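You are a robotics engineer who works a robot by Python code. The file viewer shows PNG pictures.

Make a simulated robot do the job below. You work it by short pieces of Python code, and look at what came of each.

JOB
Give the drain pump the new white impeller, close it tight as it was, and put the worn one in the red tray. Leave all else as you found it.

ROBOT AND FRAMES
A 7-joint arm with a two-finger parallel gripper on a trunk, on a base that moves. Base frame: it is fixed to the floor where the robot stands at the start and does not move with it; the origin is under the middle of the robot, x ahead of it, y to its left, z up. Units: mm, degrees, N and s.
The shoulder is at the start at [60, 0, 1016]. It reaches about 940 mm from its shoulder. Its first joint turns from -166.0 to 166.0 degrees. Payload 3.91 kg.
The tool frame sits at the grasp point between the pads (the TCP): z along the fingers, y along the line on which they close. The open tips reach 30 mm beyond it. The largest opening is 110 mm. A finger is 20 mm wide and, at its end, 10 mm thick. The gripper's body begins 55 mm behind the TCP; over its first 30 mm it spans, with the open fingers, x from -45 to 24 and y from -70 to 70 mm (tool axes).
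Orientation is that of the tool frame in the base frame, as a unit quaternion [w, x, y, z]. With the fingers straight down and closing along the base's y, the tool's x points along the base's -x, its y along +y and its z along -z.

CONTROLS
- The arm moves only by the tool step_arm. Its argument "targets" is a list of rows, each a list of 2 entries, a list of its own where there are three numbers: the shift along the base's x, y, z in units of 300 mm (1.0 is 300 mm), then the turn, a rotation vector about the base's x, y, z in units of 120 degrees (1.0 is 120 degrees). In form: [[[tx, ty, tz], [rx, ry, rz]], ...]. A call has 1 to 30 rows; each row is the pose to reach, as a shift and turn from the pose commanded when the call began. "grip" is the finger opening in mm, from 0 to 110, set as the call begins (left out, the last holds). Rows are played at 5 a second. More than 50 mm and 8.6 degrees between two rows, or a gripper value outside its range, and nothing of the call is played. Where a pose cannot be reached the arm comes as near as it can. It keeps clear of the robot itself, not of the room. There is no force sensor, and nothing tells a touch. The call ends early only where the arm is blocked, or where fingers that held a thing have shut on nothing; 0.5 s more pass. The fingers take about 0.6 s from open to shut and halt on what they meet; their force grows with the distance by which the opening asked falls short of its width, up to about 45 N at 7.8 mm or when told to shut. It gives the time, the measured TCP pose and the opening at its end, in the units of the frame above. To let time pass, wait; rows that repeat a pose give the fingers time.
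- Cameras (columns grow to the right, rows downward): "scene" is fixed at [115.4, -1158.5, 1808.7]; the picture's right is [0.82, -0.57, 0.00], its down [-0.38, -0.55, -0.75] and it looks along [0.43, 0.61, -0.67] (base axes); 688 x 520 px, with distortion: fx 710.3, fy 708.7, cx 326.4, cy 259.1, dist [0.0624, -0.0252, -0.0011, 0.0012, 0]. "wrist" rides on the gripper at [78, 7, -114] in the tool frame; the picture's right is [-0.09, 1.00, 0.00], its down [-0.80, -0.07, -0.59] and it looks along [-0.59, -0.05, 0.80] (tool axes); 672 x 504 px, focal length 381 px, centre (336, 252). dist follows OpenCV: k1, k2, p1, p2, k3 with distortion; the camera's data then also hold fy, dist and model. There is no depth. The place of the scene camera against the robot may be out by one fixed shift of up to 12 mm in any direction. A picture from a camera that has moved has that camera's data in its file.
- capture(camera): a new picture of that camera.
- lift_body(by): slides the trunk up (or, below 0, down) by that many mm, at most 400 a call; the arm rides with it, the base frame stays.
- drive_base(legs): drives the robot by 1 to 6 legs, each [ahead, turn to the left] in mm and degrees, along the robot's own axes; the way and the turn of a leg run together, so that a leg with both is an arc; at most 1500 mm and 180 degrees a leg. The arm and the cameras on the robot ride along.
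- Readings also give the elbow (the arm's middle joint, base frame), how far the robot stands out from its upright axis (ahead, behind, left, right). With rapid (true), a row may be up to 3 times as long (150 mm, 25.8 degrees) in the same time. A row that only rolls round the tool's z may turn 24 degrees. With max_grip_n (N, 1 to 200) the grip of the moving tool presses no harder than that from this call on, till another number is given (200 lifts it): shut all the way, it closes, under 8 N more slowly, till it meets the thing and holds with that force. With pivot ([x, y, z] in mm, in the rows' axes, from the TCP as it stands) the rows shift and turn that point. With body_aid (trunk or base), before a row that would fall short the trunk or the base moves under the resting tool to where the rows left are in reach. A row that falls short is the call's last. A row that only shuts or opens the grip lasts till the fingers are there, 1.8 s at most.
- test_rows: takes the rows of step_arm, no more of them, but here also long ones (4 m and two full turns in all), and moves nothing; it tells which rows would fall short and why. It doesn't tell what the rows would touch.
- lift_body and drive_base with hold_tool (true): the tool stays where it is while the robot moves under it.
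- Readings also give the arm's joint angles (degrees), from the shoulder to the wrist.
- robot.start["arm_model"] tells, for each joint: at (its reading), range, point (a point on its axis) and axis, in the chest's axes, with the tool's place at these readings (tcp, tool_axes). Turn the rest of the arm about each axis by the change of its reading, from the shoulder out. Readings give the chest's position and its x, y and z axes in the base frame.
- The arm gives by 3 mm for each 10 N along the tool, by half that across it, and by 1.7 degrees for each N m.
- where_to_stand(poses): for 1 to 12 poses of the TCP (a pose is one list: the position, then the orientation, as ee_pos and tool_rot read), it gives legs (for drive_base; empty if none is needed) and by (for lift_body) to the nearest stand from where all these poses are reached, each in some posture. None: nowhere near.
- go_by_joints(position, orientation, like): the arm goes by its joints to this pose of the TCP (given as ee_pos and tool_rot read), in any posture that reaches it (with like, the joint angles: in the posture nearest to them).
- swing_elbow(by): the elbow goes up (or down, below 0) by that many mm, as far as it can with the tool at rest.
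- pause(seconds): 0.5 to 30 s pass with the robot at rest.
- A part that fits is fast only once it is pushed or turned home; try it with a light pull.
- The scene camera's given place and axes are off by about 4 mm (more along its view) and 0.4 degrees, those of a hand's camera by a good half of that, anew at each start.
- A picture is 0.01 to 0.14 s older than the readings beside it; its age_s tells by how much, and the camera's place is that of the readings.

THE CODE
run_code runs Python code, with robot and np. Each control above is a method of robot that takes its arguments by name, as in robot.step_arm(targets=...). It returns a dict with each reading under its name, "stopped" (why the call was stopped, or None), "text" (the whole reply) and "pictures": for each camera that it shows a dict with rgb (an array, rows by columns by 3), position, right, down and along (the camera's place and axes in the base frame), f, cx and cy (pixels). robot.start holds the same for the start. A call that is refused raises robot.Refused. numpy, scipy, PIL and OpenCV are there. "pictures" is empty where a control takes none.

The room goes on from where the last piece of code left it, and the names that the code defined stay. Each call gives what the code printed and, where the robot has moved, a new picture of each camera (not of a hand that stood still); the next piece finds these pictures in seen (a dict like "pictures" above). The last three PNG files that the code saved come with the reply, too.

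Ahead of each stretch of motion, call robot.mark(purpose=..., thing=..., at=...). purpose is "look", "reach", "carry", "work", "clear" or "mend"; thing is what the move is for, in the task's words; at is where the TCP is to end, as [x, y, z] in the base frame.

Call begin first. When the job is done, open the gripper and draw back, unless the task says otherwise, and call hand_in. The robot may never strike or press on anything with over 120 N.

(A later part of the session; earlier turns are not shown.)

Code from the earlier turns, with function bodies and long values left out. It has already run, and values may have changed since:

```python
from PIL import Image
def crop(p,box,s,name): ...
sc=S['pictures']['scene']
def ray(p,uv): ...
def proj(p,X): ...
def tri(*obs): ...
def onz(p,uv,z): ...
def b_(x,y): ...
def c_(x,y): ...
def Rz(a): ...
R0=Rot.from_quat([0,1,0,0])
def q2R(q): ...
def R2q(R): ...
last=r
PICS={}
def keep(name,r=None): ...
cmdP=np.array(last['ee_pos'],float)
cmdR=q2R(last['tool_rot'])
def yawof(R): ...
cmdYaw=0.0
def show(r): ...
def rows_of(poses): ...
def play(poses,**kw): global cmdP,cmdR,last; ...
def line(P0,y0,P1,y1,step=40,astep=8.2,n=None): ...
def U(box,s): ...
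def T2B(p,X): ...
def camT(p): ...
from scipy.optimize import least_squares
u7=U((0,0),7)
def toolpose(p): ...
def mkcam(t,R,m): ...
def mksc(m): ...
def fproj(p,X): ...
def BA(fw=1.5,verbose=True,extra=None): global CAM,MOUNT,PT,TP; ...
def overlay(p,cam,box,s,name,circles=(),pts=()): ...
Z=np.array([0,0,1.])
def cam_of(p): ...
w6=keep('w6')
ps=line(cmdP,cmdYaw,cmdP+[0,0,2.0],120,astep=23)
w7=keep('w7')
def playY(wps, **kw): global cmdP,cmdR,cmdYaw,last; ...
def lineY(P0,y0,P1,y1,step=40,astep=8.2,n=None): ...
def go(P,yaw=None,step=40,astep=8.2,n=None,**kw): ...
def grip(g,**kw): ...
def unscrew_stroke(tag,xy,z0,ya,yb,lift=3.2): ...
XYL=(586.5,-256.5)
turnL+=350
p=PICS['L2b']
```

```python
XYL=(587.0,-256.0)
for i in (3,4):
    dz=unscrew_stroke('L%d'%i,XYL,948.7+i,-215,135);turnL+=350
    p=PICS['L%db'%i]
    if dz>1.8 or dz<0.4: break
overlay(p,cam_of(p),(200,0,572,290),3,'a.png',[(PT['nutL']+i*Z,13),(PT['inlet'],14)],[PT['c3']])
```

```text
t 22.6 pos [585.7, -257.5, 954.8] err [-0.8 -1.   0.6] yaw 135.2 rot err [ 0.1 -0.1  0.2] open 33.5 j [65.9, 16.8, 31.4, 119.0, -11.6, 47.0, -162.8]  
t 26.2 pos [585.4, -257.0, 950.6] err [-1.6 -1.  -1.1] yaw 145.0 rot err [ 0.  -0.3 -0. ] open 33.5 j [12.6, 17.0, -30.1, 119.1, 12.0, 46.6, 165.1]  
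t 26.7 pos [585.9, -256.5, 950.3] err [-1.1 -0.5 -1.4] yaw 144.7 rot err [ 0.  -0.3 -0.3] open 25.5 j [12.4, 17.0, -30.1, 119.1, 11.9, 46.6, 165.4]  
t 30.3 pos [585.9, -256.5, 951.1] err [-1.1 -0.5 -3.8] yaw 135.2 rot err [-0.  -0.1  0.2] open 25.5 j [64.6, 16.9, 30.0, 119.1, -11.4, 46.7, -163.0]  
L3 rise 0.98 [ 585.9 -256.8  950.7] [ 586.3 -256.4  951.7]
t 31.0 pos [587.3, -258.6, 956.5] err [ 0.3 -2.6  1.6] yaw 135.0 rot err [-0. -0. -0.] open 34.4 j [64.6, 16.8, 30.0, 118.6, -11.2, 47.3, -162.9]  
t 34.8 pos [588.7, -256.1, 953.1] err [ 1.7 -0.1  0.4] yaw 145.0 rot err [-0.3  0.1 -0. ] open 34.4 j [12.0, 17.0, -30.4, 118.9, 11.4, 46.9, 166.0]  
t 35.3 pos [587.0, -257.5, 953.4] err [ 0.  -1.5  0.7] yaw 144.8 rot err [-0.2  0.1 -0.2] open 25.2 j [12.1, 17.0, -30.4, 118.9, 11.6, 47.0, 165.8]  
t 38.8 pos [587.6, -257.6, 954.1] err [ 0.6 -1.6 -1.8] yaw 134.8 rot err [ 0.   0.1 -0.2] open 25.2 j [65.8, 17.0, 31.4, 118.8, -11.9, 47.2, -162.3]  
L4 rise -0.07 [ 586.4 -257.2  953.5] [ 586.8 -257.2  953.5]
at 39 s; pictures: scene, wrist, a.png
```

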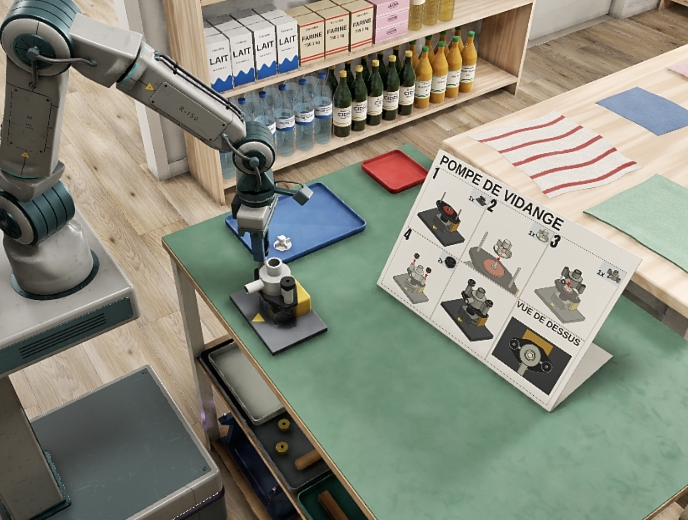

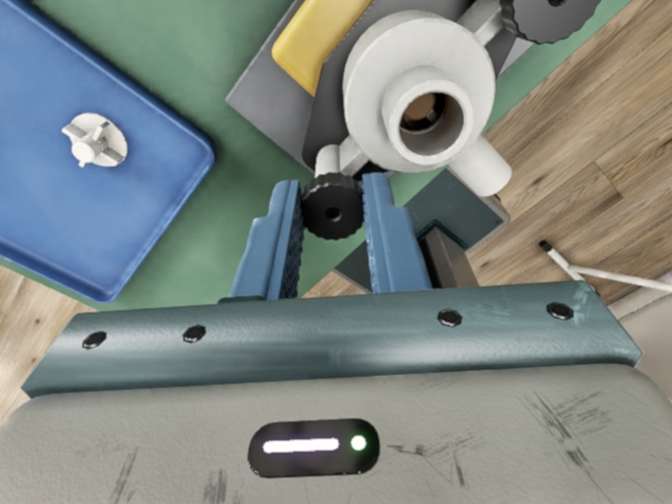

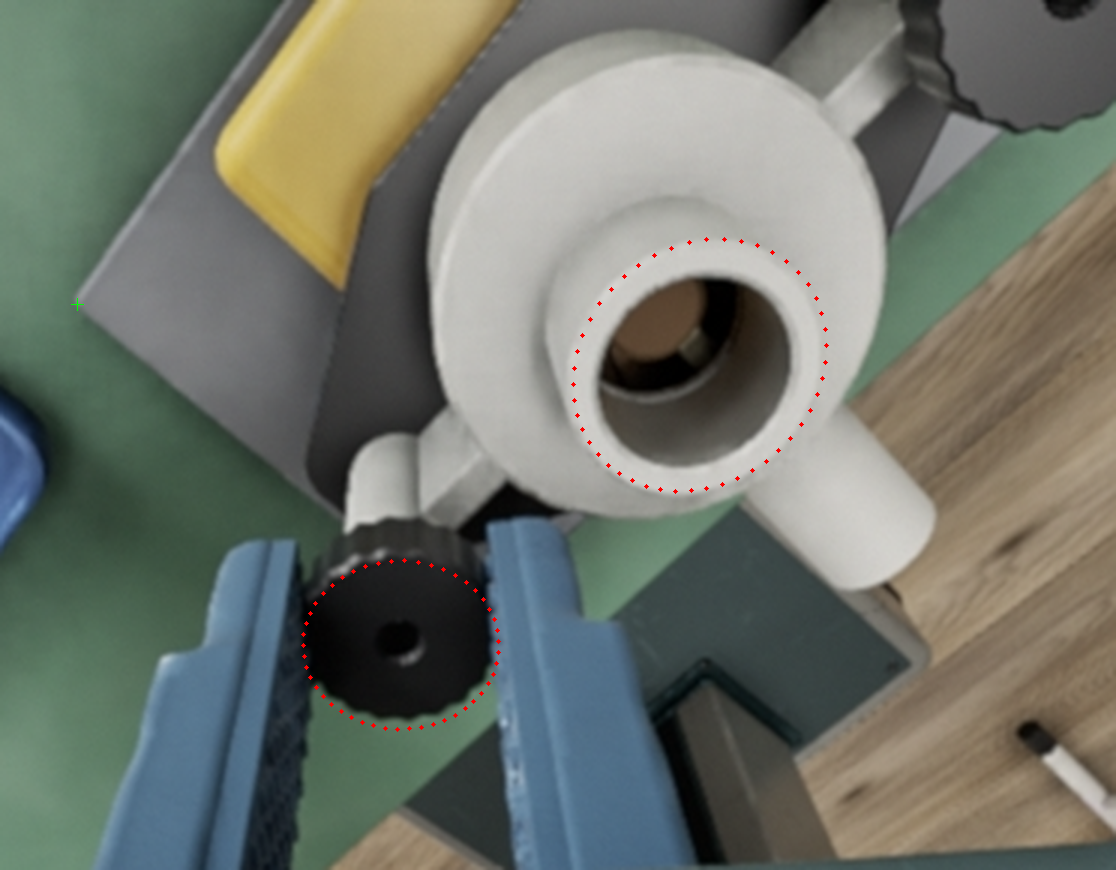

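```python
from scipy.ndimage import map_coordinates,gaussian_filter
def gray(p): return gaussian_filter(p['rgb'].astype(float),(0.6,0.6,0))
def edgepts(p,cam,C,rad,w=4,a0=0,a1=360,n=72,thr=8,sign=0):
    g=gray(p);a=np.radians(np.linspace(a0,a1,n,endpoint=False));d=np.stack([np.cos(a),np.sin(a),0*a],1)
    q=proj(cam,np.array(C)+rad*d);t=proj(cam,np.array(C)+rad*np.stack([np.cos(a+.01),np.sin(a+.01),0*a],1))-q
    nn=np.stack([t[:,1],-t[:,0]],1);nn/=np.linalg.norm(nn,axis=1)[:,None]
    o=proj(cam,np.array(C)+1.05*rad*d)-q;nn*=np.sign((nn*o).sum(1))[:,None]
    s=np.arange(-w,w+.01,.1);out=[]
    for qi,ni in zip(q,nn):
        if not(6<qi[0]<g.shape[1]-6 and 6<qi[1]<g.shape[0]-6): continue
        L=qi+s[:,None]*ni
        v=np.stack([map_coordinates(g[...,c],[L[:,1],L[:,0]],order=1) for c in range(3)],1)
        dv=gaussian_filter(np.gradient(v,.1,axis=0),(5,0),mode='nearest')
        m=np.linalg.norm(dv,axis=1)/1.73 if sign==0 else sign*dv.mean(1)
        k=np.argmax(m)
        if m[k]>thr and 2<k<len(s)-3: out.append(L[k])
    return np.array(out).reshape(-1,2)
def backz(cam,uv,z):
    uv=np.atleast_2d(uv);v=((uv[:,0]-cam['cx'])/cam['f'])[:,None]*cam['right']+((uv[:,1]-cam['cy'])/cam['f'])[:,None]*cam['down']+cam['along']
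    return cam['position']+v*((z-cam['position'][2])/v[:,2])[:,None]
def circ(p,cam,C,rad,**kw):
    C=np.array(C,float)
    for it in range(2):
        E=edgepts(p,cam,C,rad,**kw);X=backz(cam,E,C[2])
        s=least_squares(lambda x:np.linalg.norm(X[:,:2]-x[:2],axis=1)-x[2],[C[0],C[1],rad],loss='cauchy',f_scale=.2)
        C=np.array([s.x[0],s.x[1],C[2]]);rad=s.x[2]
    return C,rad,fproj(cam,C),len(E),np.median(np.abs(s.fun))
def zon(cam,uv,xy):
    o,v=ray(cam,uv);t=((np.array(xy)-o[:2])@v[:2])/(v[:2]@v[:2]);X=o+t*v;return X
for k in ['w3','w4','w5','w6','w7','L2a','L2b','L3a','L3b','L4a','L4b']:
    p=PICS[k];cam=cam_of(p)
    Ci,ri,uvi,n,e=circ(p,cam,PT['inlet'],10.5,sign=1)
    # shift camera so that inlet fits (xy), z from ring
    Cn,rn,uvn,n2,e2=circ(p,cam,PT['nutL']+Z,3,sign=1,thr=3,w=4)
    d=PT['inlet']-Ci;cam2=dict(cam);cam2['position']=cam['position']+d
    print(k,'inlet',uvi.round(2),round(ri,2),d.round(2),'nut',uvn.round(2),round(rn,2),n2,zon(cam2,uvn,PT['nutL'][:2]).round(2))
```

```text
w3 inlet [437.53 128.99] 10.76 [ 0.79 -0.34  0.  ] nut [333.47 171.59] 2.87 72 [ 586.21 -256.7   930.35]
w4 inlet [451.91 158.21] 10.72 [ 0.05 -0.6   0.  ] nut [331.31 214.35] 2.68 72 [ 586.03 -256.96  930.93]
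w5 inlet [453.17 158.45] 10.71 [-0.05 -0.55  0.  ] nut [331.66 214.37] 2.89 72 [ 586.17 -256.76  930.77]
w6 inlet [463.16 206.91] 10.68 [-0.19 -0.79  0.  ] nut [332.41 214.22] 2.77 72 [ 586.06 -257.25  931.03]
w7 inlet [402.87 105.94] 10.73 [-0.55 -0.27  0.  ] nut [331.98 215.58] 3.19 72 [ 586.4  -256.69  932.07]
L2a inlet [446.7  146.35] 10.76 [ 0.18 -0.87  0.  ] nut [332.5  212.47] 2.67 68 [ 586.09 -256.86  931.49]
L2b inlet [431.56 126.3 ] 10.79 [-0.14 -0.5   0.  ] nut [332.04 212.46] 2.77 69 [ 586.28 -256.69  932.69]
L3a inlet [446.87 145.08] 10.73 [ 0.62 -0.67  0.  ] nut [331.63 213.35] 2.89 72 [ 586.23 -256.71  932.01]
L3b inlet [432.48 126.4 ] 10.74 [ 0.3  -1.09  0.  ] nut [331.43 213.78] 2.88 72 [ 586.39 -256.6   933.2 ]
L4a inlet [445.25 143.53] 10.76 [ 0.78 -0.4   0.  ] nut [332.3 212.3] 2.8 72 [ 586.19 -256.75  933.06]
L4b inlet [430.7  124.86] 10.7 [-0.12 -0.55  0.  ] nut [331.97 212.44] 2.8 72 [ 586.17 -256.78  933.57]
at 39 s; pictures: none, as the robot has not moved
```

```python
def nutz(p,N,z0=None,verbose=False):
    cam=cam_of(p);yaw=yawof(q2R(p['q']))
    # far arc of nut top (away from the camera = direction yaw), near arc of sleeve foot
    C=np.array([N[0],N[1],z0 or N[2]+1.5])
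    E=edgepts(p,cam,C,12.8,a0=yaw-45,a1=yaw+45,n=60,sign=1,w=5)
    F=edgepts(p,cam,[N[0],N[1],882],8,a0=yaw+130,a1=yaw+230,n=30,sign=-1,w=5)
    dirv=np.array([np.cos(np.radians(yaw)),np.sin(np.radians(yaw))])
    def res(x):
        c=np.array(N[:2])+x[:2]
        return np.r_[np.linalg.norm(backz(cam,E,x[2])[:,:2]-c,axis=1)-12.8,np.linalg.norm(backz(cam,F,882)[:,:2]-c,axis=1)-8]
    s=least_squares(res,[0,0,C[2]],loss='soft_l1',f_scale=.3)
    return s.x.round(2),len(E),len(F)
for k in ['w3','w4','w5','w6','w7','L2a','L2b','L3a','L3b','L4a','L4b']: print(k,nutz(PICS[k],PT['nutL']))
def strip(keys,box,s,name):
    W=(box[2]-box[0])*s;H=(box[3]-box[1])*s;im=Image.new('RGB',(W*len(keys),H))
    for i,k in enumerate(keys): im.paste(Image.fromarray((PICS[k] if isinstance(k,str) else k)['rgb']).crop(box).resize((W,H),Image.LANCZOS),(i*W,0))
    im.save(name)
strip(['w5','L2b','L3b','L4b'],(295,135,370,250),5,'a.png')
strip([sc,seen['scene']],(240,235,290,285),14,'b.png')
```

```text
w3 (array([ 2.2000e-01, -2.8000e-01,  9.3421e+02]), 60, 30)
w4 (array([ 6.1000e-01, -2.7000e-01,  9.3323e+02]), 54, 28)
w5 (array([ 7.9000e-01, -2.9000e-01,  9.3314e+02]), 54, 29)
w6 (array([1.0000e+00, 2.1000e-01, 9.3333e+02]), 60, 30)
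w7 (array([ 1.1300e+00, -8.6000e-01,  9.3381e+02]), 60, 17)
L2a (array([6.2000e-01, 2.0000e-02, 9.3411e+02]), 60, 27)
L2b (array([ 7.3000e-01, -3.4000e-01,  9.3503e+02]), 60, 23)
L3a (array([ 1.9000e-01, -2.1000e-01,  9.3463e+02]), 60, 27)
L3b (array([3.5000e-01, 3.0000e-02, 9.3551e+02]), 60, 23)
L4a (array([ 6.0000e-02, -3.6000e-01,  9.3564e+02]), 60, 27)
L4b (array([ 6.9000e-01, -5.4000e-01,  9.3604e+02]), 60, 24)
at 39 s; pictures: a.png, b.png
```

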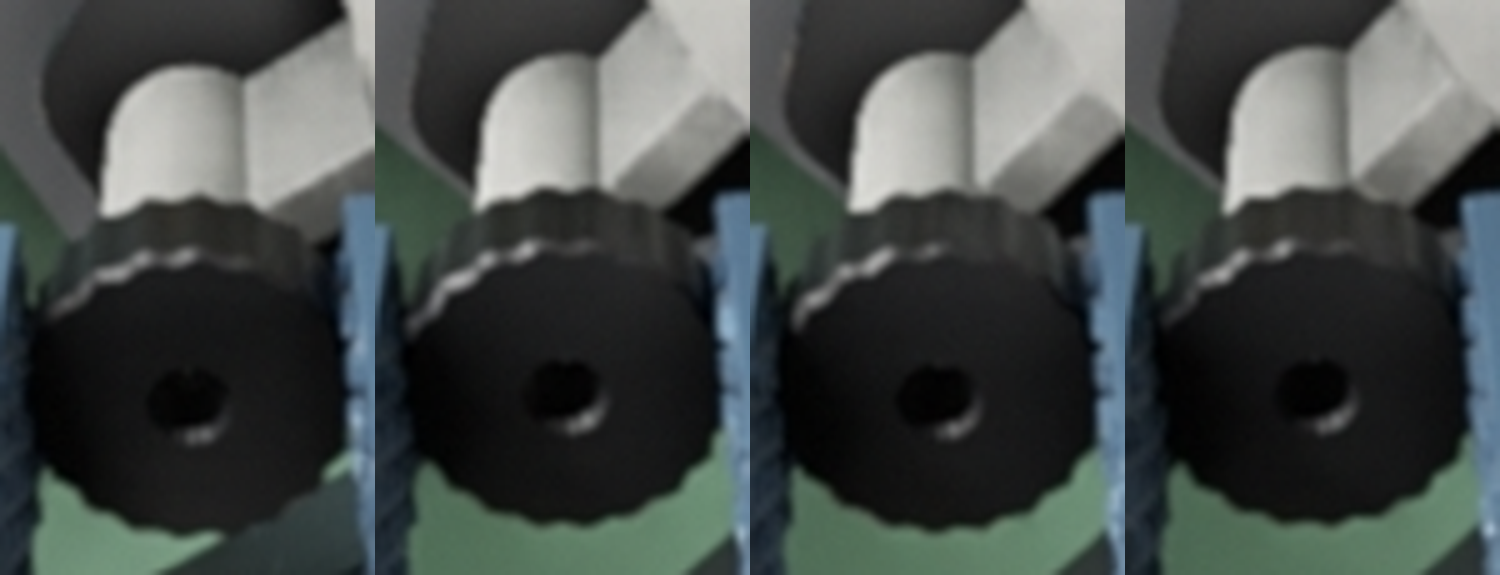

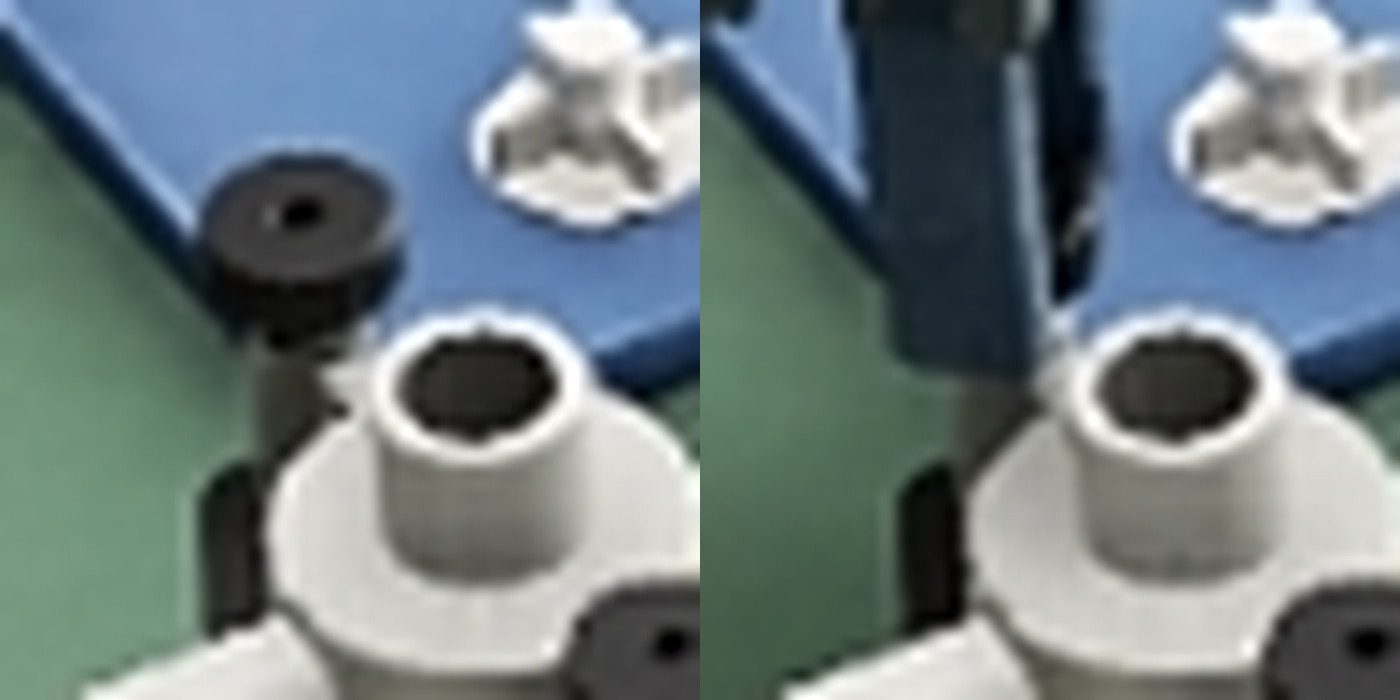

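```python
np.set_printoptions(suppress=True,precision=2)
zprev=936.04
for i in (5,6,7):
    dz=unscrew_stroke('L%d'%i,XYL,950.0+turnL/360*.8,-215,135);turnL+=350
    za=nutz(PICS['L%da'%i],PT['nutL'],zprev)[0][2];zb=nutz(PICS['L%db'%i],PT['nutL'],zprev+1.5)[0][2]
    print('nut z',za,zb,'turn',turnL)
    d=zb-zprev;zprev=zb
    if d>1.4 or d<0.35: break
strip(['L4b','L%da'%i,'L%db'%i],(295,135,370,250),5,'a.png')
```

```text
t 39.5 pos [585.7, -258.2, 956.8] err [-1.3 -2.2  0.9] yaw 135.0 rot err [-0. -0. -0.] open 33.8 j [65.9, 16.7, 31.4, 118.5, -11.8, 47.7, -162.7]  
t 42.9 pos [586.4, -258.0, 953.5] err [-0.6 -2.   0.4] yaw 144.9 rot err [ 0.3 -0.1 -0.1] open 33.8 j [11.4, 17.2, -31.5, 118.8, 12.3, 47.2, 164.9]  
t 43.5 pos [586.9, -257.7, 953.4] err [-0.1 -1.7  0.3] yaw 144.8 rot err [ 0.3 -0.1 -0.2] open 25.5 j [11.4, 17.2, -31.4, 118.8, 12.3, 47.2, 165.0]  
t 47.1 pos [587.5, -257.4, 956.2] err [ 0.5 -1.4 -0.1] yaw 135.1 rot err [ 0.2 -0.1  0.1] open 25.5 j [65.3, 16.7, 30.7, 118.5, -11.2, 47.7, -163.0]  
L5 rise 2.38 [ 586.6 -257.1  953.9] [ 586.2 -257.3  956.3]
nut z 936.47 939.17 turn 1730
at 47 s; pictures: scene, wrist, a.png
```

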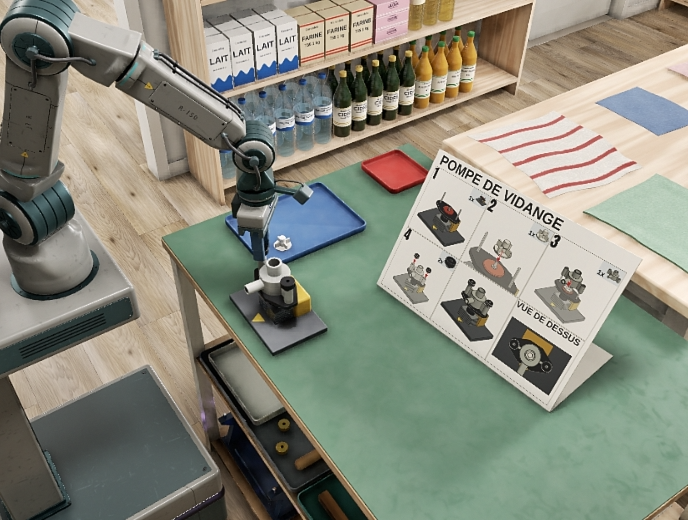

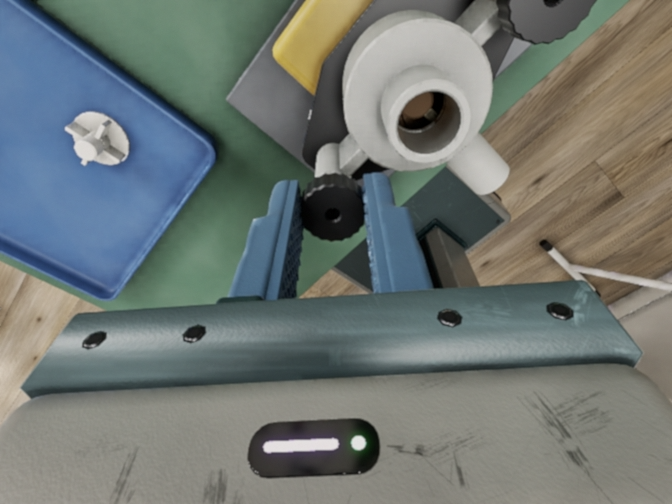

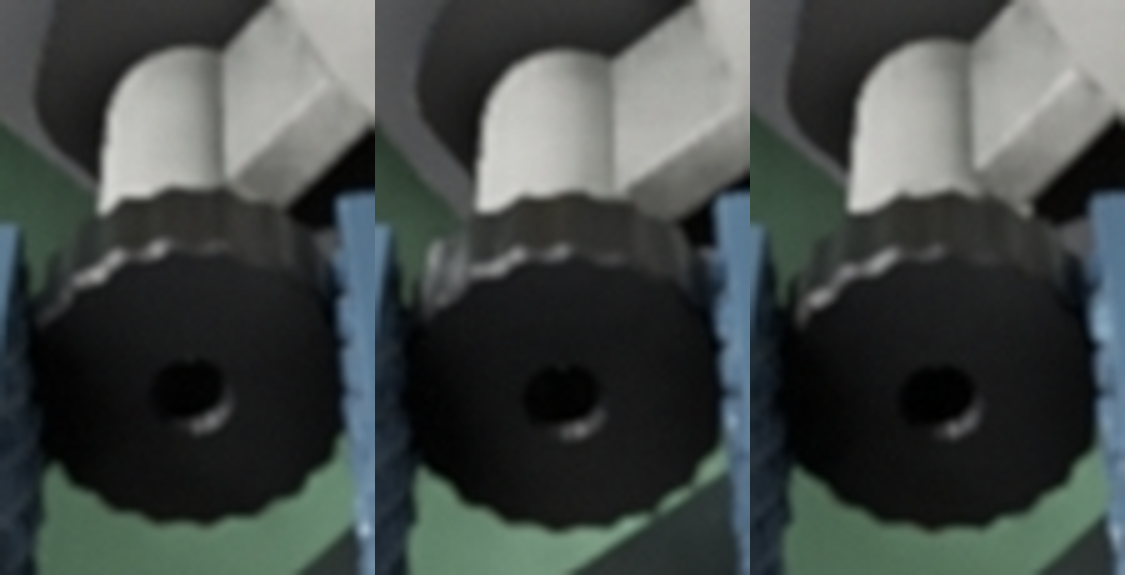

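```python
I=PT['imp']
ims=[]
for k in ['w3','w7','w1']:
    cam=CAM[k] if k in CAM else cam_of(PICS[k]);c=fproj(cam,I-12*Z).astype(int)
    h=45 if k!='w1' else 30
    box=(c[0]-h,max(0,c[1]-h),c[0]+h,max(0,c[1]-h)+2*h)
    overlay(PICS[k],cam,box,540//(2*h),'t.png',[(I,6),(I-22*Z,18),(I-24*Z,18)]);ims.append(np.array(Image.open('t.png')))
overlay(sc,CAM['sc'],(268,228,298,258),18,'t.png',[(I,6),(I-22*Z,18),(I-24*Z,18)]);ims.append(np.array(Image.open('t.png')))
Image.fromarray(np.vstack([np.hstack(ims[:2]),np.hstack(ims[2:])])).save('t.png')
print([onz(CAM['w1'],uv,813) for uv in [(203,82),(394,70),(389,268),(249,275)]])
print('plate foot',zon(CAM['w1'],u7(1272,683),PT['c3'][:2]),zon(CAM['sc'],b_(379,1116),PT['c1'][:2]))
print('table corner',tri((CAM['sc'],(162.5,238)),(CAM['w0'],(423.5,125)),(CAM['w3'],(138,308.5)),(cam_of(w6),(25,273))))
```

```text
[array([ 631.7, -186.5,  813. ]), array([637.6,  10.6, 813. ]), array([897. ,   4.2, 813. ]), array([ 892.4, -197. ,  813. ])]
plate foot [ 647.62 -219.99  798.12] [ 521.36 -392.95  803.54]
table corner (array([501.1,  45.4, 796. ]), [3.8, 1.7, 1.1, 2.2])
at 47 s; pictures: t.png
```

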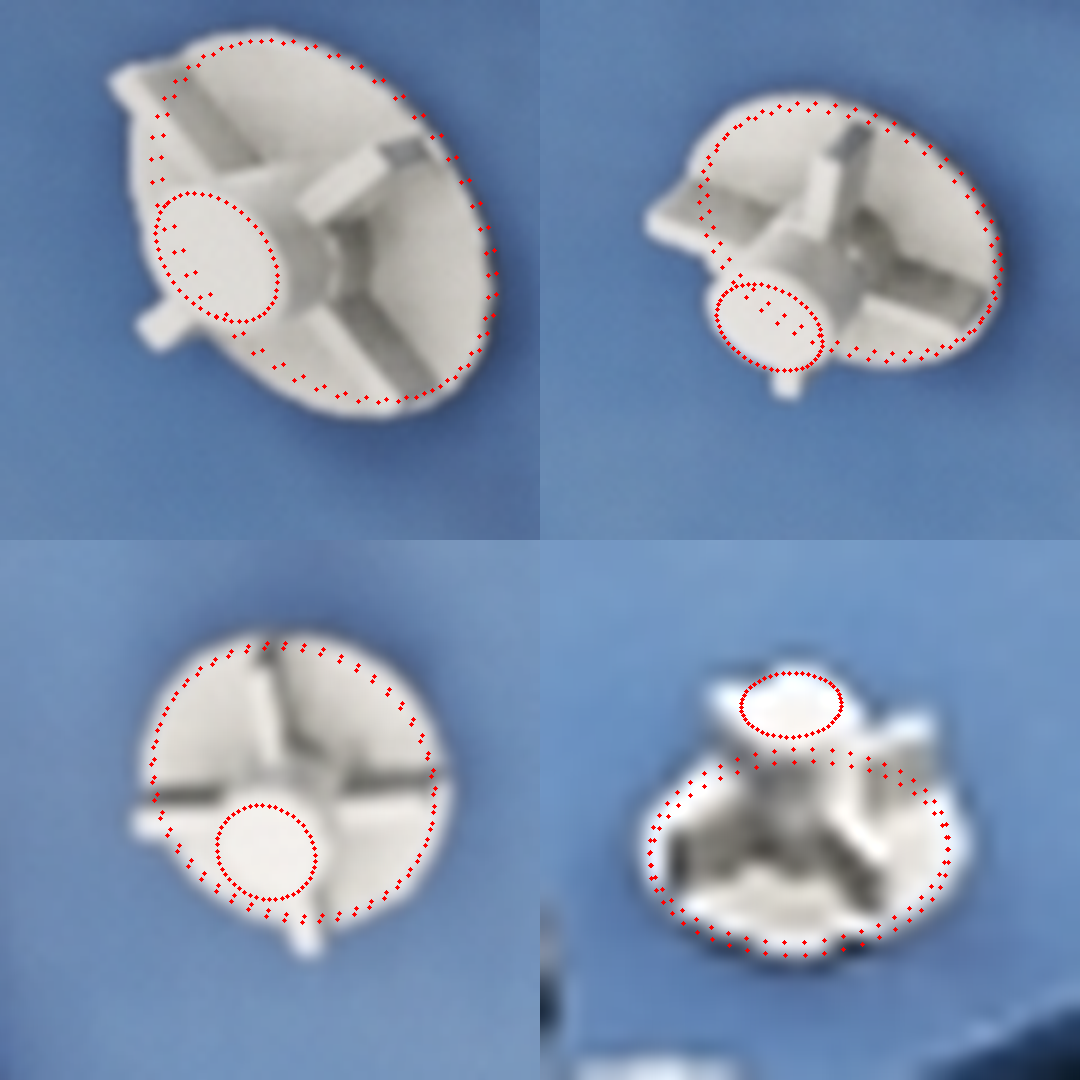

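```python
robot.mark(purpose="carry",thing="left thumb nut to the blue tray",at=[685,-50,838])
P=cmdP.copy()
wps=[(P+[0,0,6],135),(P+[0,0,16],135),(P+[0,0,28],130),(P+[3,6,38],122),(P+[9,20,43],114)]
playY(wps)
w8=keep('w8');s8=robot.capture(camera='scene')['pictures']['scene']
N=PT['nutL']
c=fproj(cam_of(w8),N-10*Z).astype(int)
overlay(w8,cam_of(w8),(c[0]-50,c[1]-50,c[0]+50,c[1]+50),10,'a.png',[(N-16*Z,8),(N-50*Z,8),(N-4*Z,2.5)])
overlay(s8,CAM['sc'],(240,235,290,285),20,'b.png',[(N-16*Z,8),(N-50*Z,8),(N-4*Z,2.5)])
```

```text
t 48.6 pos [597.6, -239.7, 999.6] err [ 1.6 -3.7  0.3] yaw 114.1 rot err [-0.1  0.1  0.1] open 25.5 j [61.3, 11.9, 28.9, 116.0, -7.2, 53.7, -142.6]
at 49 s; pictures: scene, wrist, a.png, b.png
```

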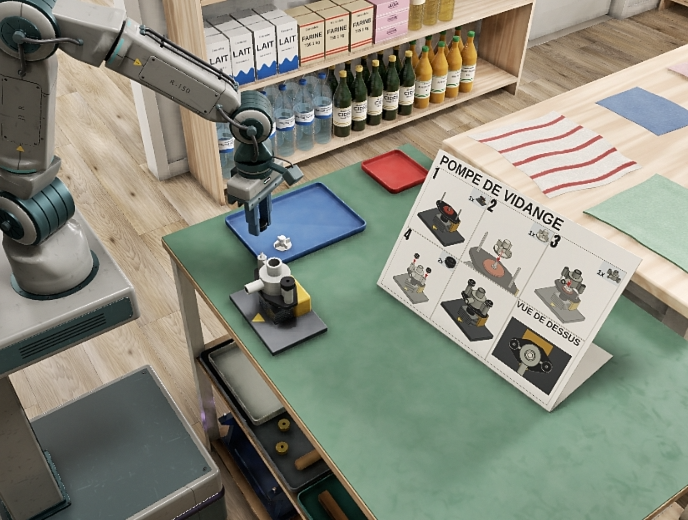

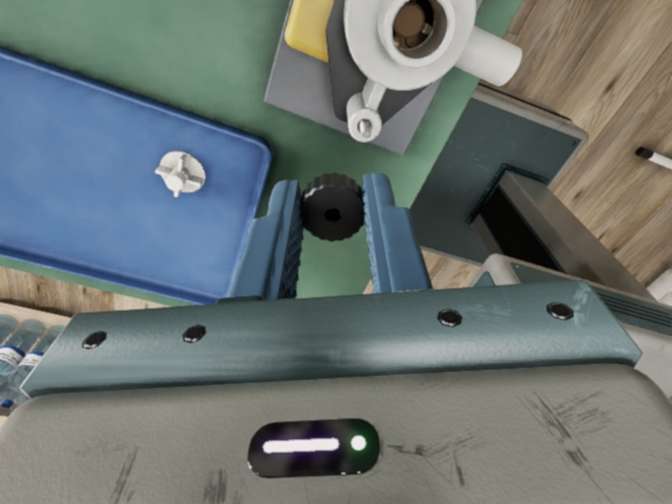

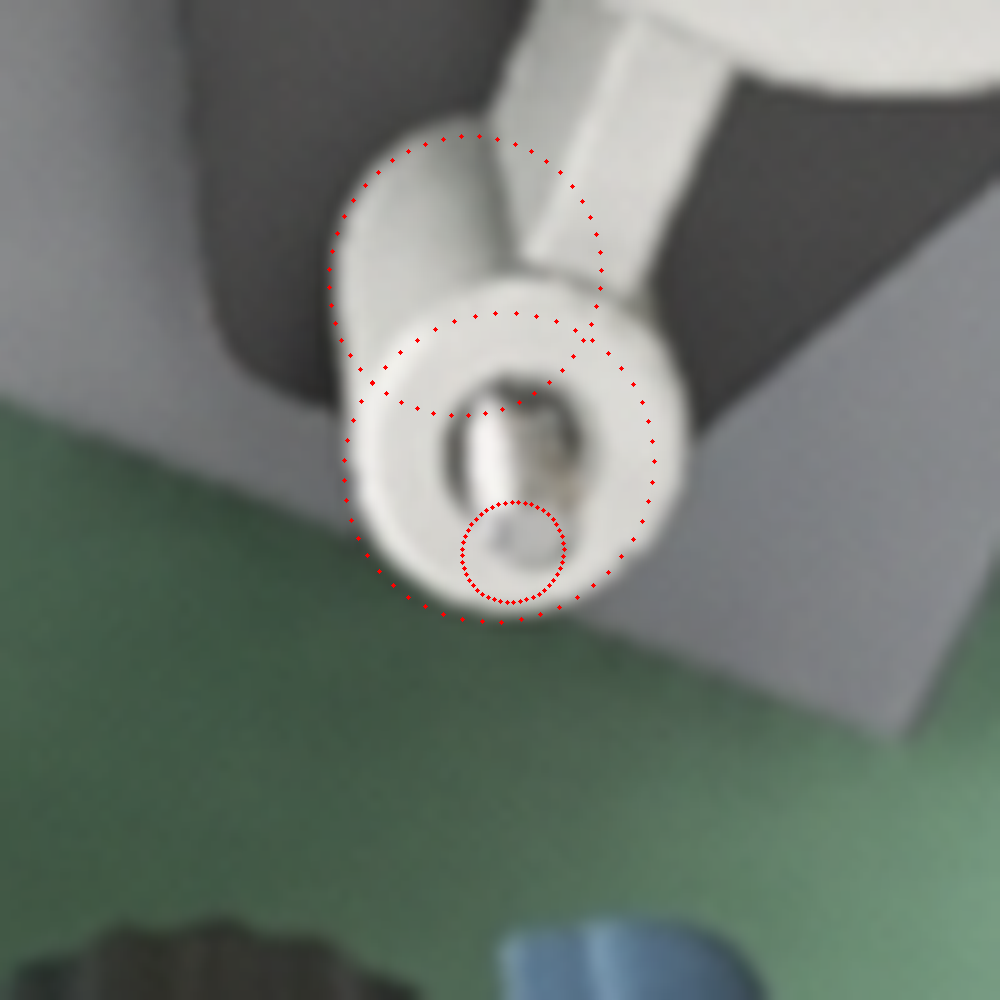

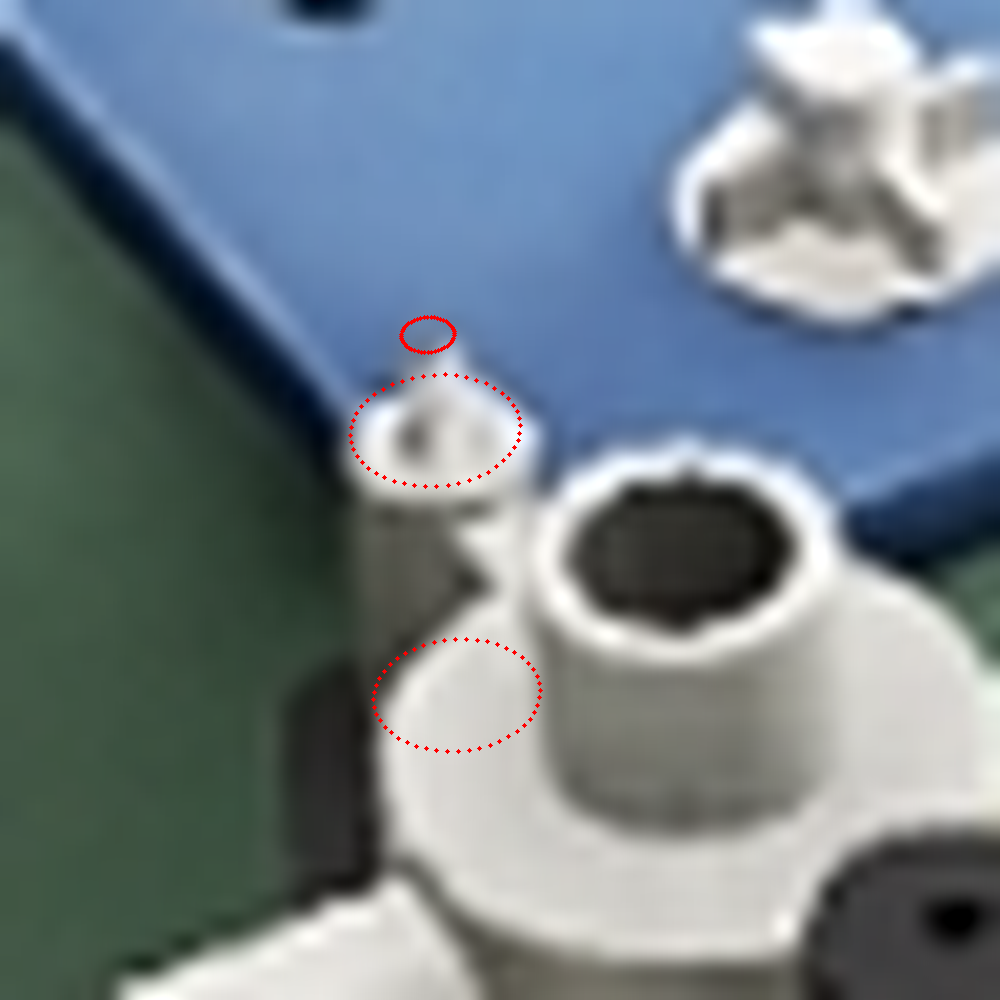

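```python
def curve(pts,y1,step=40,astep=8.3,rad=40,yspan=(0,1)):
    # rounded polyline from cmdP through pts; yaw goes linearly with the rows
    P=[cmdP.copy()]+[np.array(p,float) for p in pts];Q=[P[0]]
    for i in range(1,len(P)-1):
        a=P[i-1]-P[i];b=P[i+1]-P[i];ra=min(rad,np.linalg.norm(a)/2);rb=min(rad,np.linalg.norm(b)/2)
        A=P[i]+a/np.linalg.norm(a)*ra;B=P[i]+b/np.linalg.norm(b)*rb
        Q+=[(1-t)**2*A+2*t*(1-t)*P[i]+t*t*B for t in np.linspace(0,1,12)]
    Q=np.array(Q+[P[-1]]);s=np.r_[0,np.cumsum(np.linalg.norm(np.diff(Q,axis=0),axis=1))]
    n=int(np.ceil(max(s[-1]/step,abs(y1-cmdYaw)/astep/(yspan[1]-yspan[0]))))
    out=[]
    for i in range(1,n+1):
        t=i/n;f=np.clip((t-yspan[0])/(yspan[1]-yspan[0]),0,1)
        out.append((np.array([np.interp(t*s[-1],s,Q[:,k]) for k in range(3)]),cmdYaw+(y1-cmdYaw)*f))
    return out
PL=np.array([685,-50,838.0])
wps=curve([[685,-50,900],PL+[0,0,14]],-50)+[(PL+[0,0,6],-50),(PL+[0,0,2],-50),(PL,-50)]
playY(wps)
w9=keep('w9');print(toolpose(w9)[0])
cam=cam_of(w9);c=fproj(cam,I-12*Z).astype(int);print(c)
overlay(w9,cam,(c[0]-60,c[1]-60,c[0]+60,c[1]+60),8,'a.png',[(I,6.5),(I-21*Z,19),(I-23*Z,19)])
```

```text
t 53.5 pos [686.6, -51.4, 837.6] err [ 1.6 -1.4 -0.4] yaw -49.9 rot err [0.  0.1 0.1] open 25.5 j [8.7, 29.2, 2.1, 121.1, -2.1, 29.8, 44.7]  
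[685.64 -51.66 837.77]
[266 336]
at 53 s; pictures: scene, wrist, a.png
```

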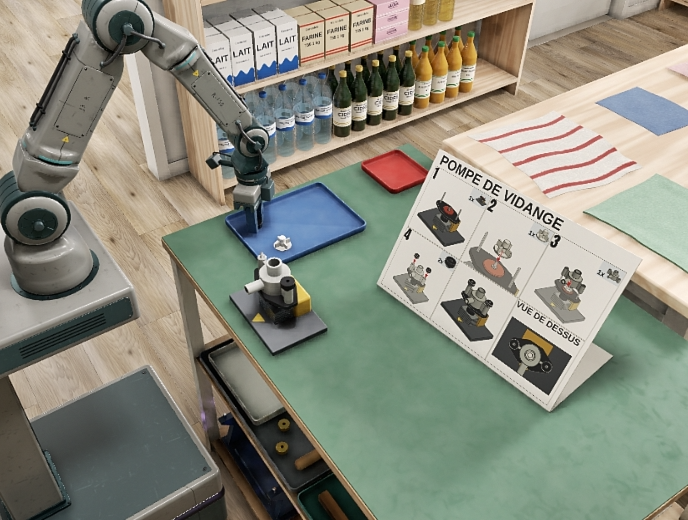

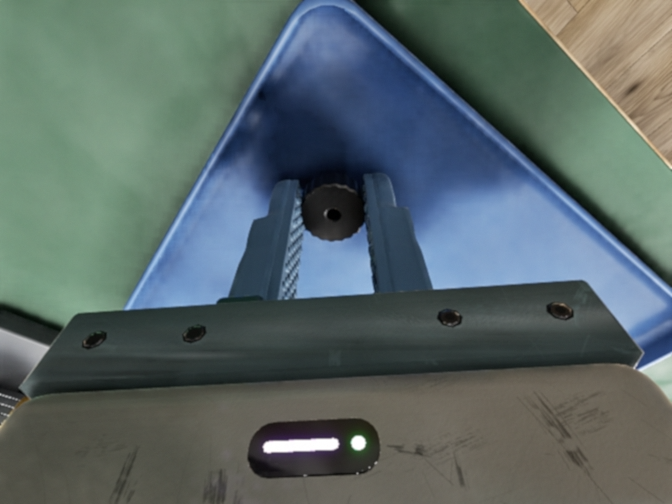

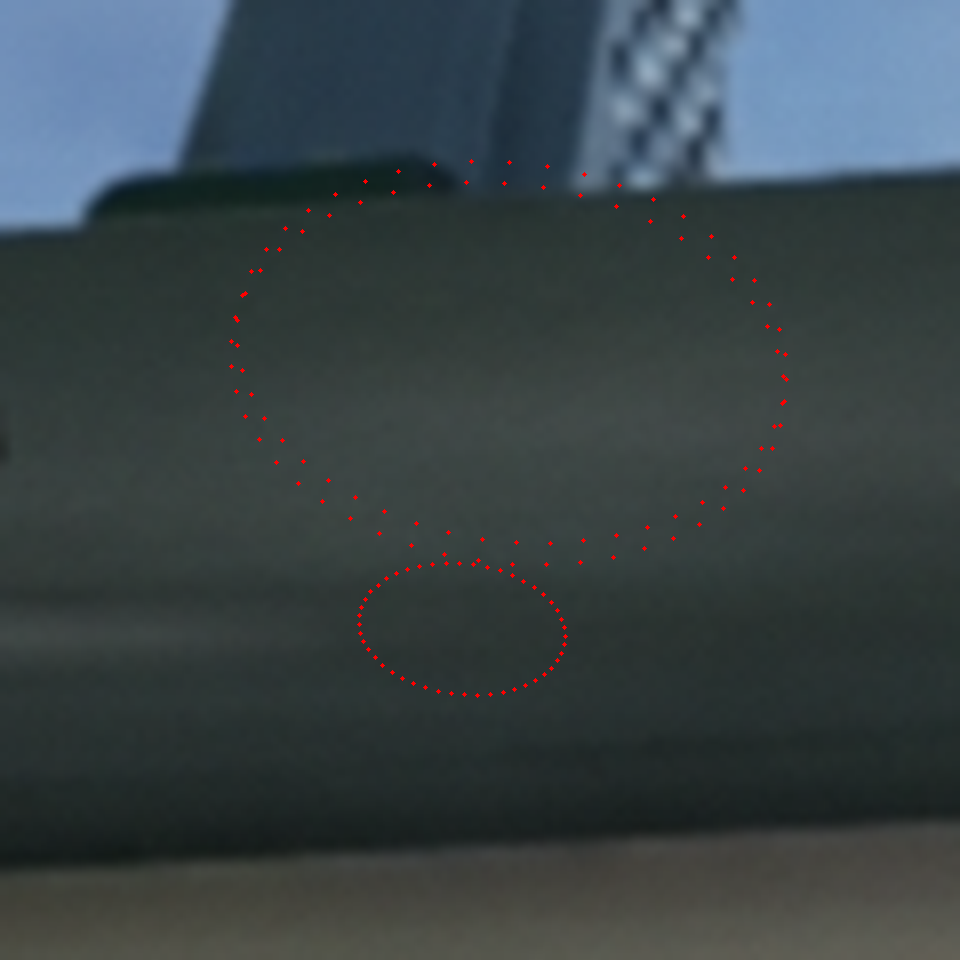

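```python
go(cmdP-[0,0,2])
w10=keep('w10');print(toolpose(w10)[0])
robot.mark(purpose="clear",thing="left thumb nut",at=[685,-50,900])
grip(38)
w11=keep('w11');print(toolpose(w11)[0])
TC=mkcam(np.zeros(3),R0,MOUNT)  # camera for a tool at the origin, yaw 0
def nut_in_hand(p,z0=-17.5):
    E=edgepts(p,TC,[0,0,z0],12.8,a0=-45,a1=45,n=60,sign=1,w=6)
    s=least_squares(lambda x:np.linalg.norm(backz(TC,E,x[1])[:,:2]-[0,x[0]],axis=1)-12.8,[0,z0],loss='soft_l1',f_scale=.3)
    return s.x
for k in ['w5','L4b','L5a','L5b','w8','w9','w10','w11']: print(k,nut_in_hand(PICS[k]))
strip(['w9','w10','w11'],(280,150,390,260),4,'a.png')
```

```text
t 53.9 pos [686.3, -52.0, 837.8] err [ 1.3 -2.   1.8] yaw -49.9 rot err [0.  0.1 0.1] open 25.5 j [8.7, 29.4, 2.1, 121.1, -2.1, 29.6, 44.7]  
[685.5  -51.78 837.99]
t 54.5 pos [685.3, -51.4, 836.8] err [ 0.3 -1.4  0.8] yaw -49.9 rot err [0.  0.1 0.1] open 37.6 j [8.7, 29.5, 2.1, 121.1, -2.1, 29.4, 44.7]  
[684.99 -51.95 836.29]
w5 [  0.07 -16.04]
L4b [  0.19 -17.61]
L5a [ -0.06 -16.83]
L5b [  0.11 -16.79]
w8 [  0.09 -16.75]
w9 [ -0.07 -16.71]
w10 [ -0.07 -16.72]
w11 [  0.1  -15.53]
at 55 s; pictures: scene, wrist, a.png
```

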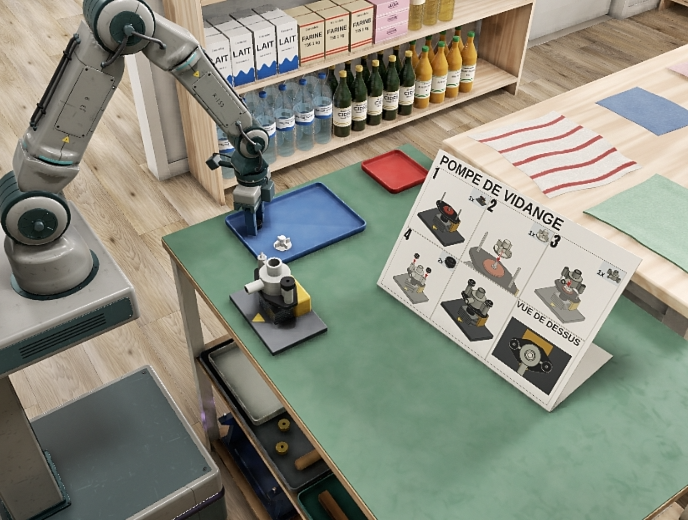

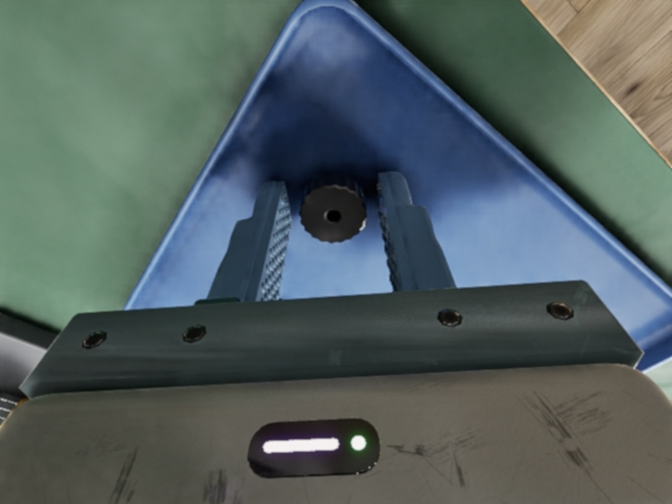

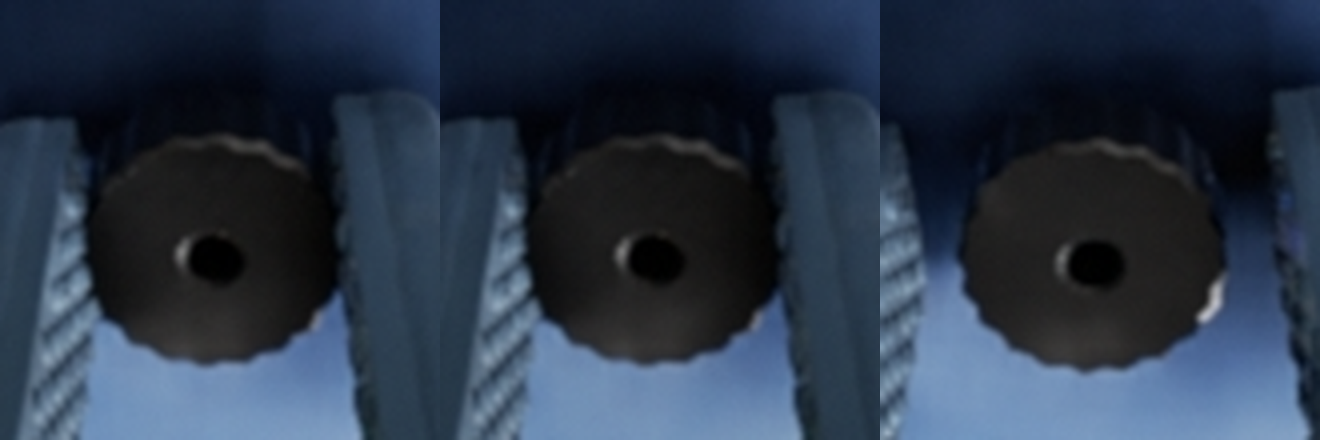

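```python
robot.mark(purpose="reach",thing="right thumb nut of the pump",at=[582,-357,950])
XYR=(582.4,-355.5)
wps=curve([[685,-50,900],[635,-200,1005],[XYR[0],XYR[1],1005],[XYR[0],XYR[1],972]],-225,yspan=(.05,1))+[([XYR[0],XYR[1],z],-225) for z in (959,952,950)]
playY(wps)
p=keep('R0');print(toolpose(p)[0],nut_in_hand(p),nutz(p,PT['nutR']))
overlay(p,cam_of(p),(150,100,450,320),4,'a.png',[(PT['nutR'],13),(PT['inlet'],14),(N-16.4*Z,8.5),(N-4*Z,1.5)])
```

```text
t 60.0 pos [581.9, -356.5, 951.4] err [-0.5 -1.   1.4] yaw 135.0 rot err [ 0.1  0.1 -0. ] open 37.6 j [18.6, 27.9, -38.1, 106.3, 21.2, 53.1, 158.5]  
[ 581.41 -356.5   951.47] [  0.08 -17.65] (array([ -0.45,   0.14, 933.61]), 55, 30)
at 60 s; pictures: scene, wrist, a.png
```

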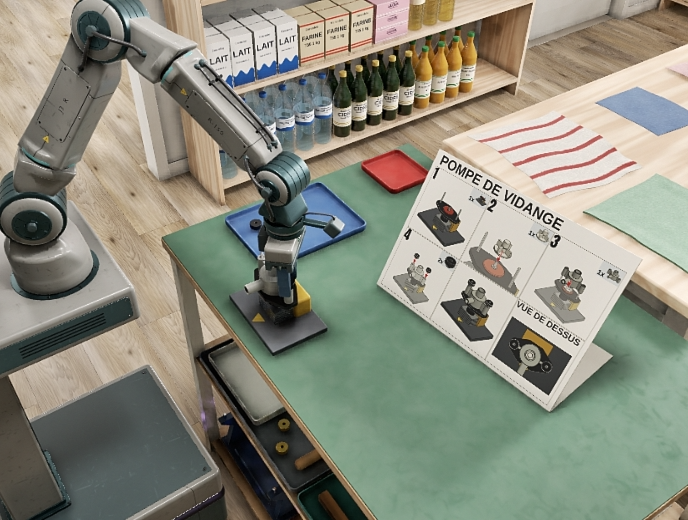

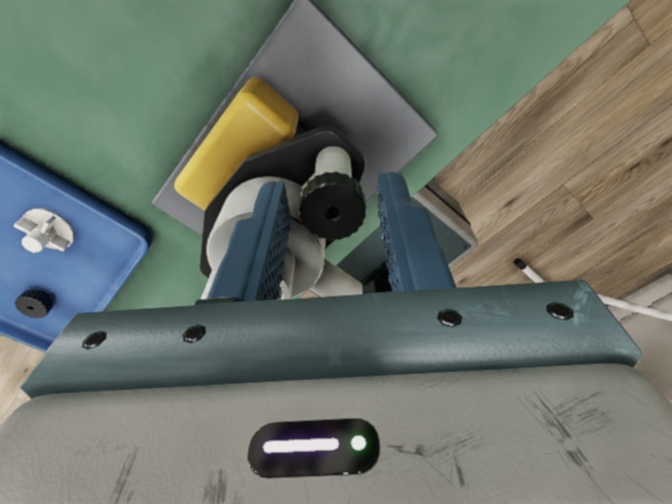

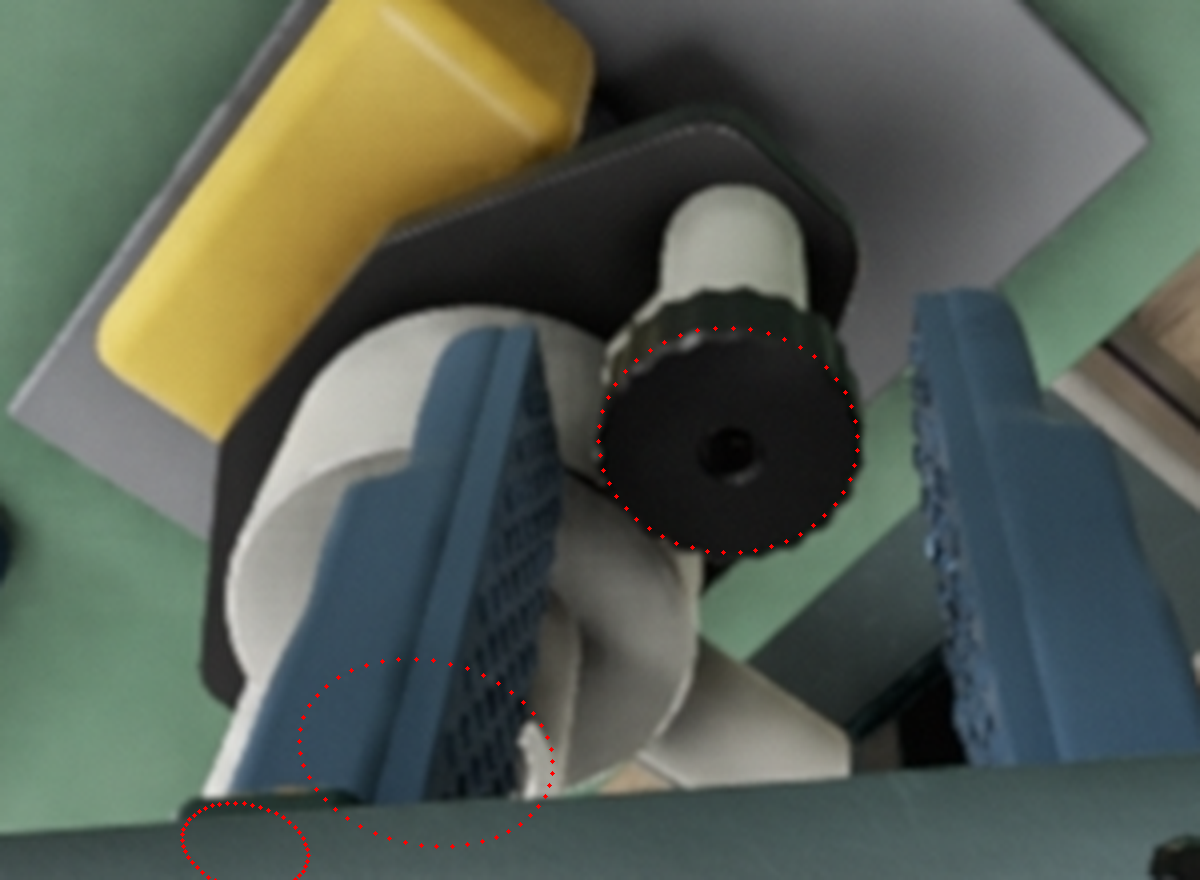

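```python
grip(0)
robot.mark(purpose="work",thing="right thumb nut: unscrew",at=[582,-357,956])
keep('R1a')
P=cmdP.copy()
wps=[(P,-217),(P,-203)]+lineY(P,-203,P+[0,0,1.0],130,astep=23.5)
playY(wps);turnR=355
p=keep('R1b');print(nutz(PICS['R1a'],PT['nutR']),nutz(p,PT['nutR']))
```

```text
t 60.6 pos [582.0, -356.4, 951.4] err [-0.4 -0.9  1.4] yaw 135.0 rot err [ 0.  0. -0.] open 25.4 j [18.6, 27.9, -38.1, 106.3, 21.2, 53.1, 158.5]  
t 64.5 pos [582.8, -356.8, 950.5] err [ 0.4 -1.3 -0.5] yaw 129.8 rot err [ 0.2 -0.1 -0.2] open 25.3 j [78.7, 27.9, 39.0, 106.3, -21.3, 53.2, -160.0]  
(array([ -0.19,   0.21, 933.82]), 54, 30) (array([  1.18,  -1.03, 933.82]), 58, 30)
at 64 s; pictures: scene, wrist
```

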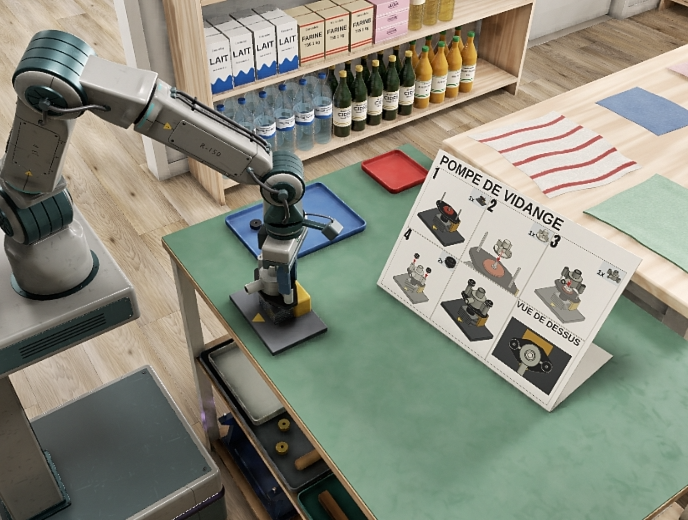

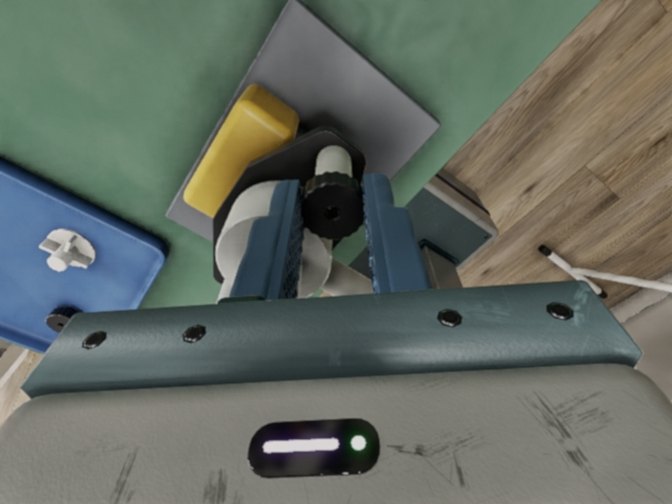

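```python
strip(['R1a','R1b'],(295,135,370,250),8,'a.png')
print(nut_in_hand(PICS['R1a']),nut_in_hand(PICS['R1b']),toolpose(PICS['R1a'])[0],toolpose(PICS['R1b'])[0])
p=PICS['R1b']
overlay(p,cam_of(p),(20,0,470,320),3,'b.png',[(PT['nutR'],13),(I,6.5)],[PT['c1'],PT['c3'],PT['c4']])
```

```text
[ -0.44 -17.51] [  0.19 -17.89] [ 581.45 -356.38  951.46] [ 582.71 -357.15  951.09]
at 64 s; pictures: a.png, b.png
```

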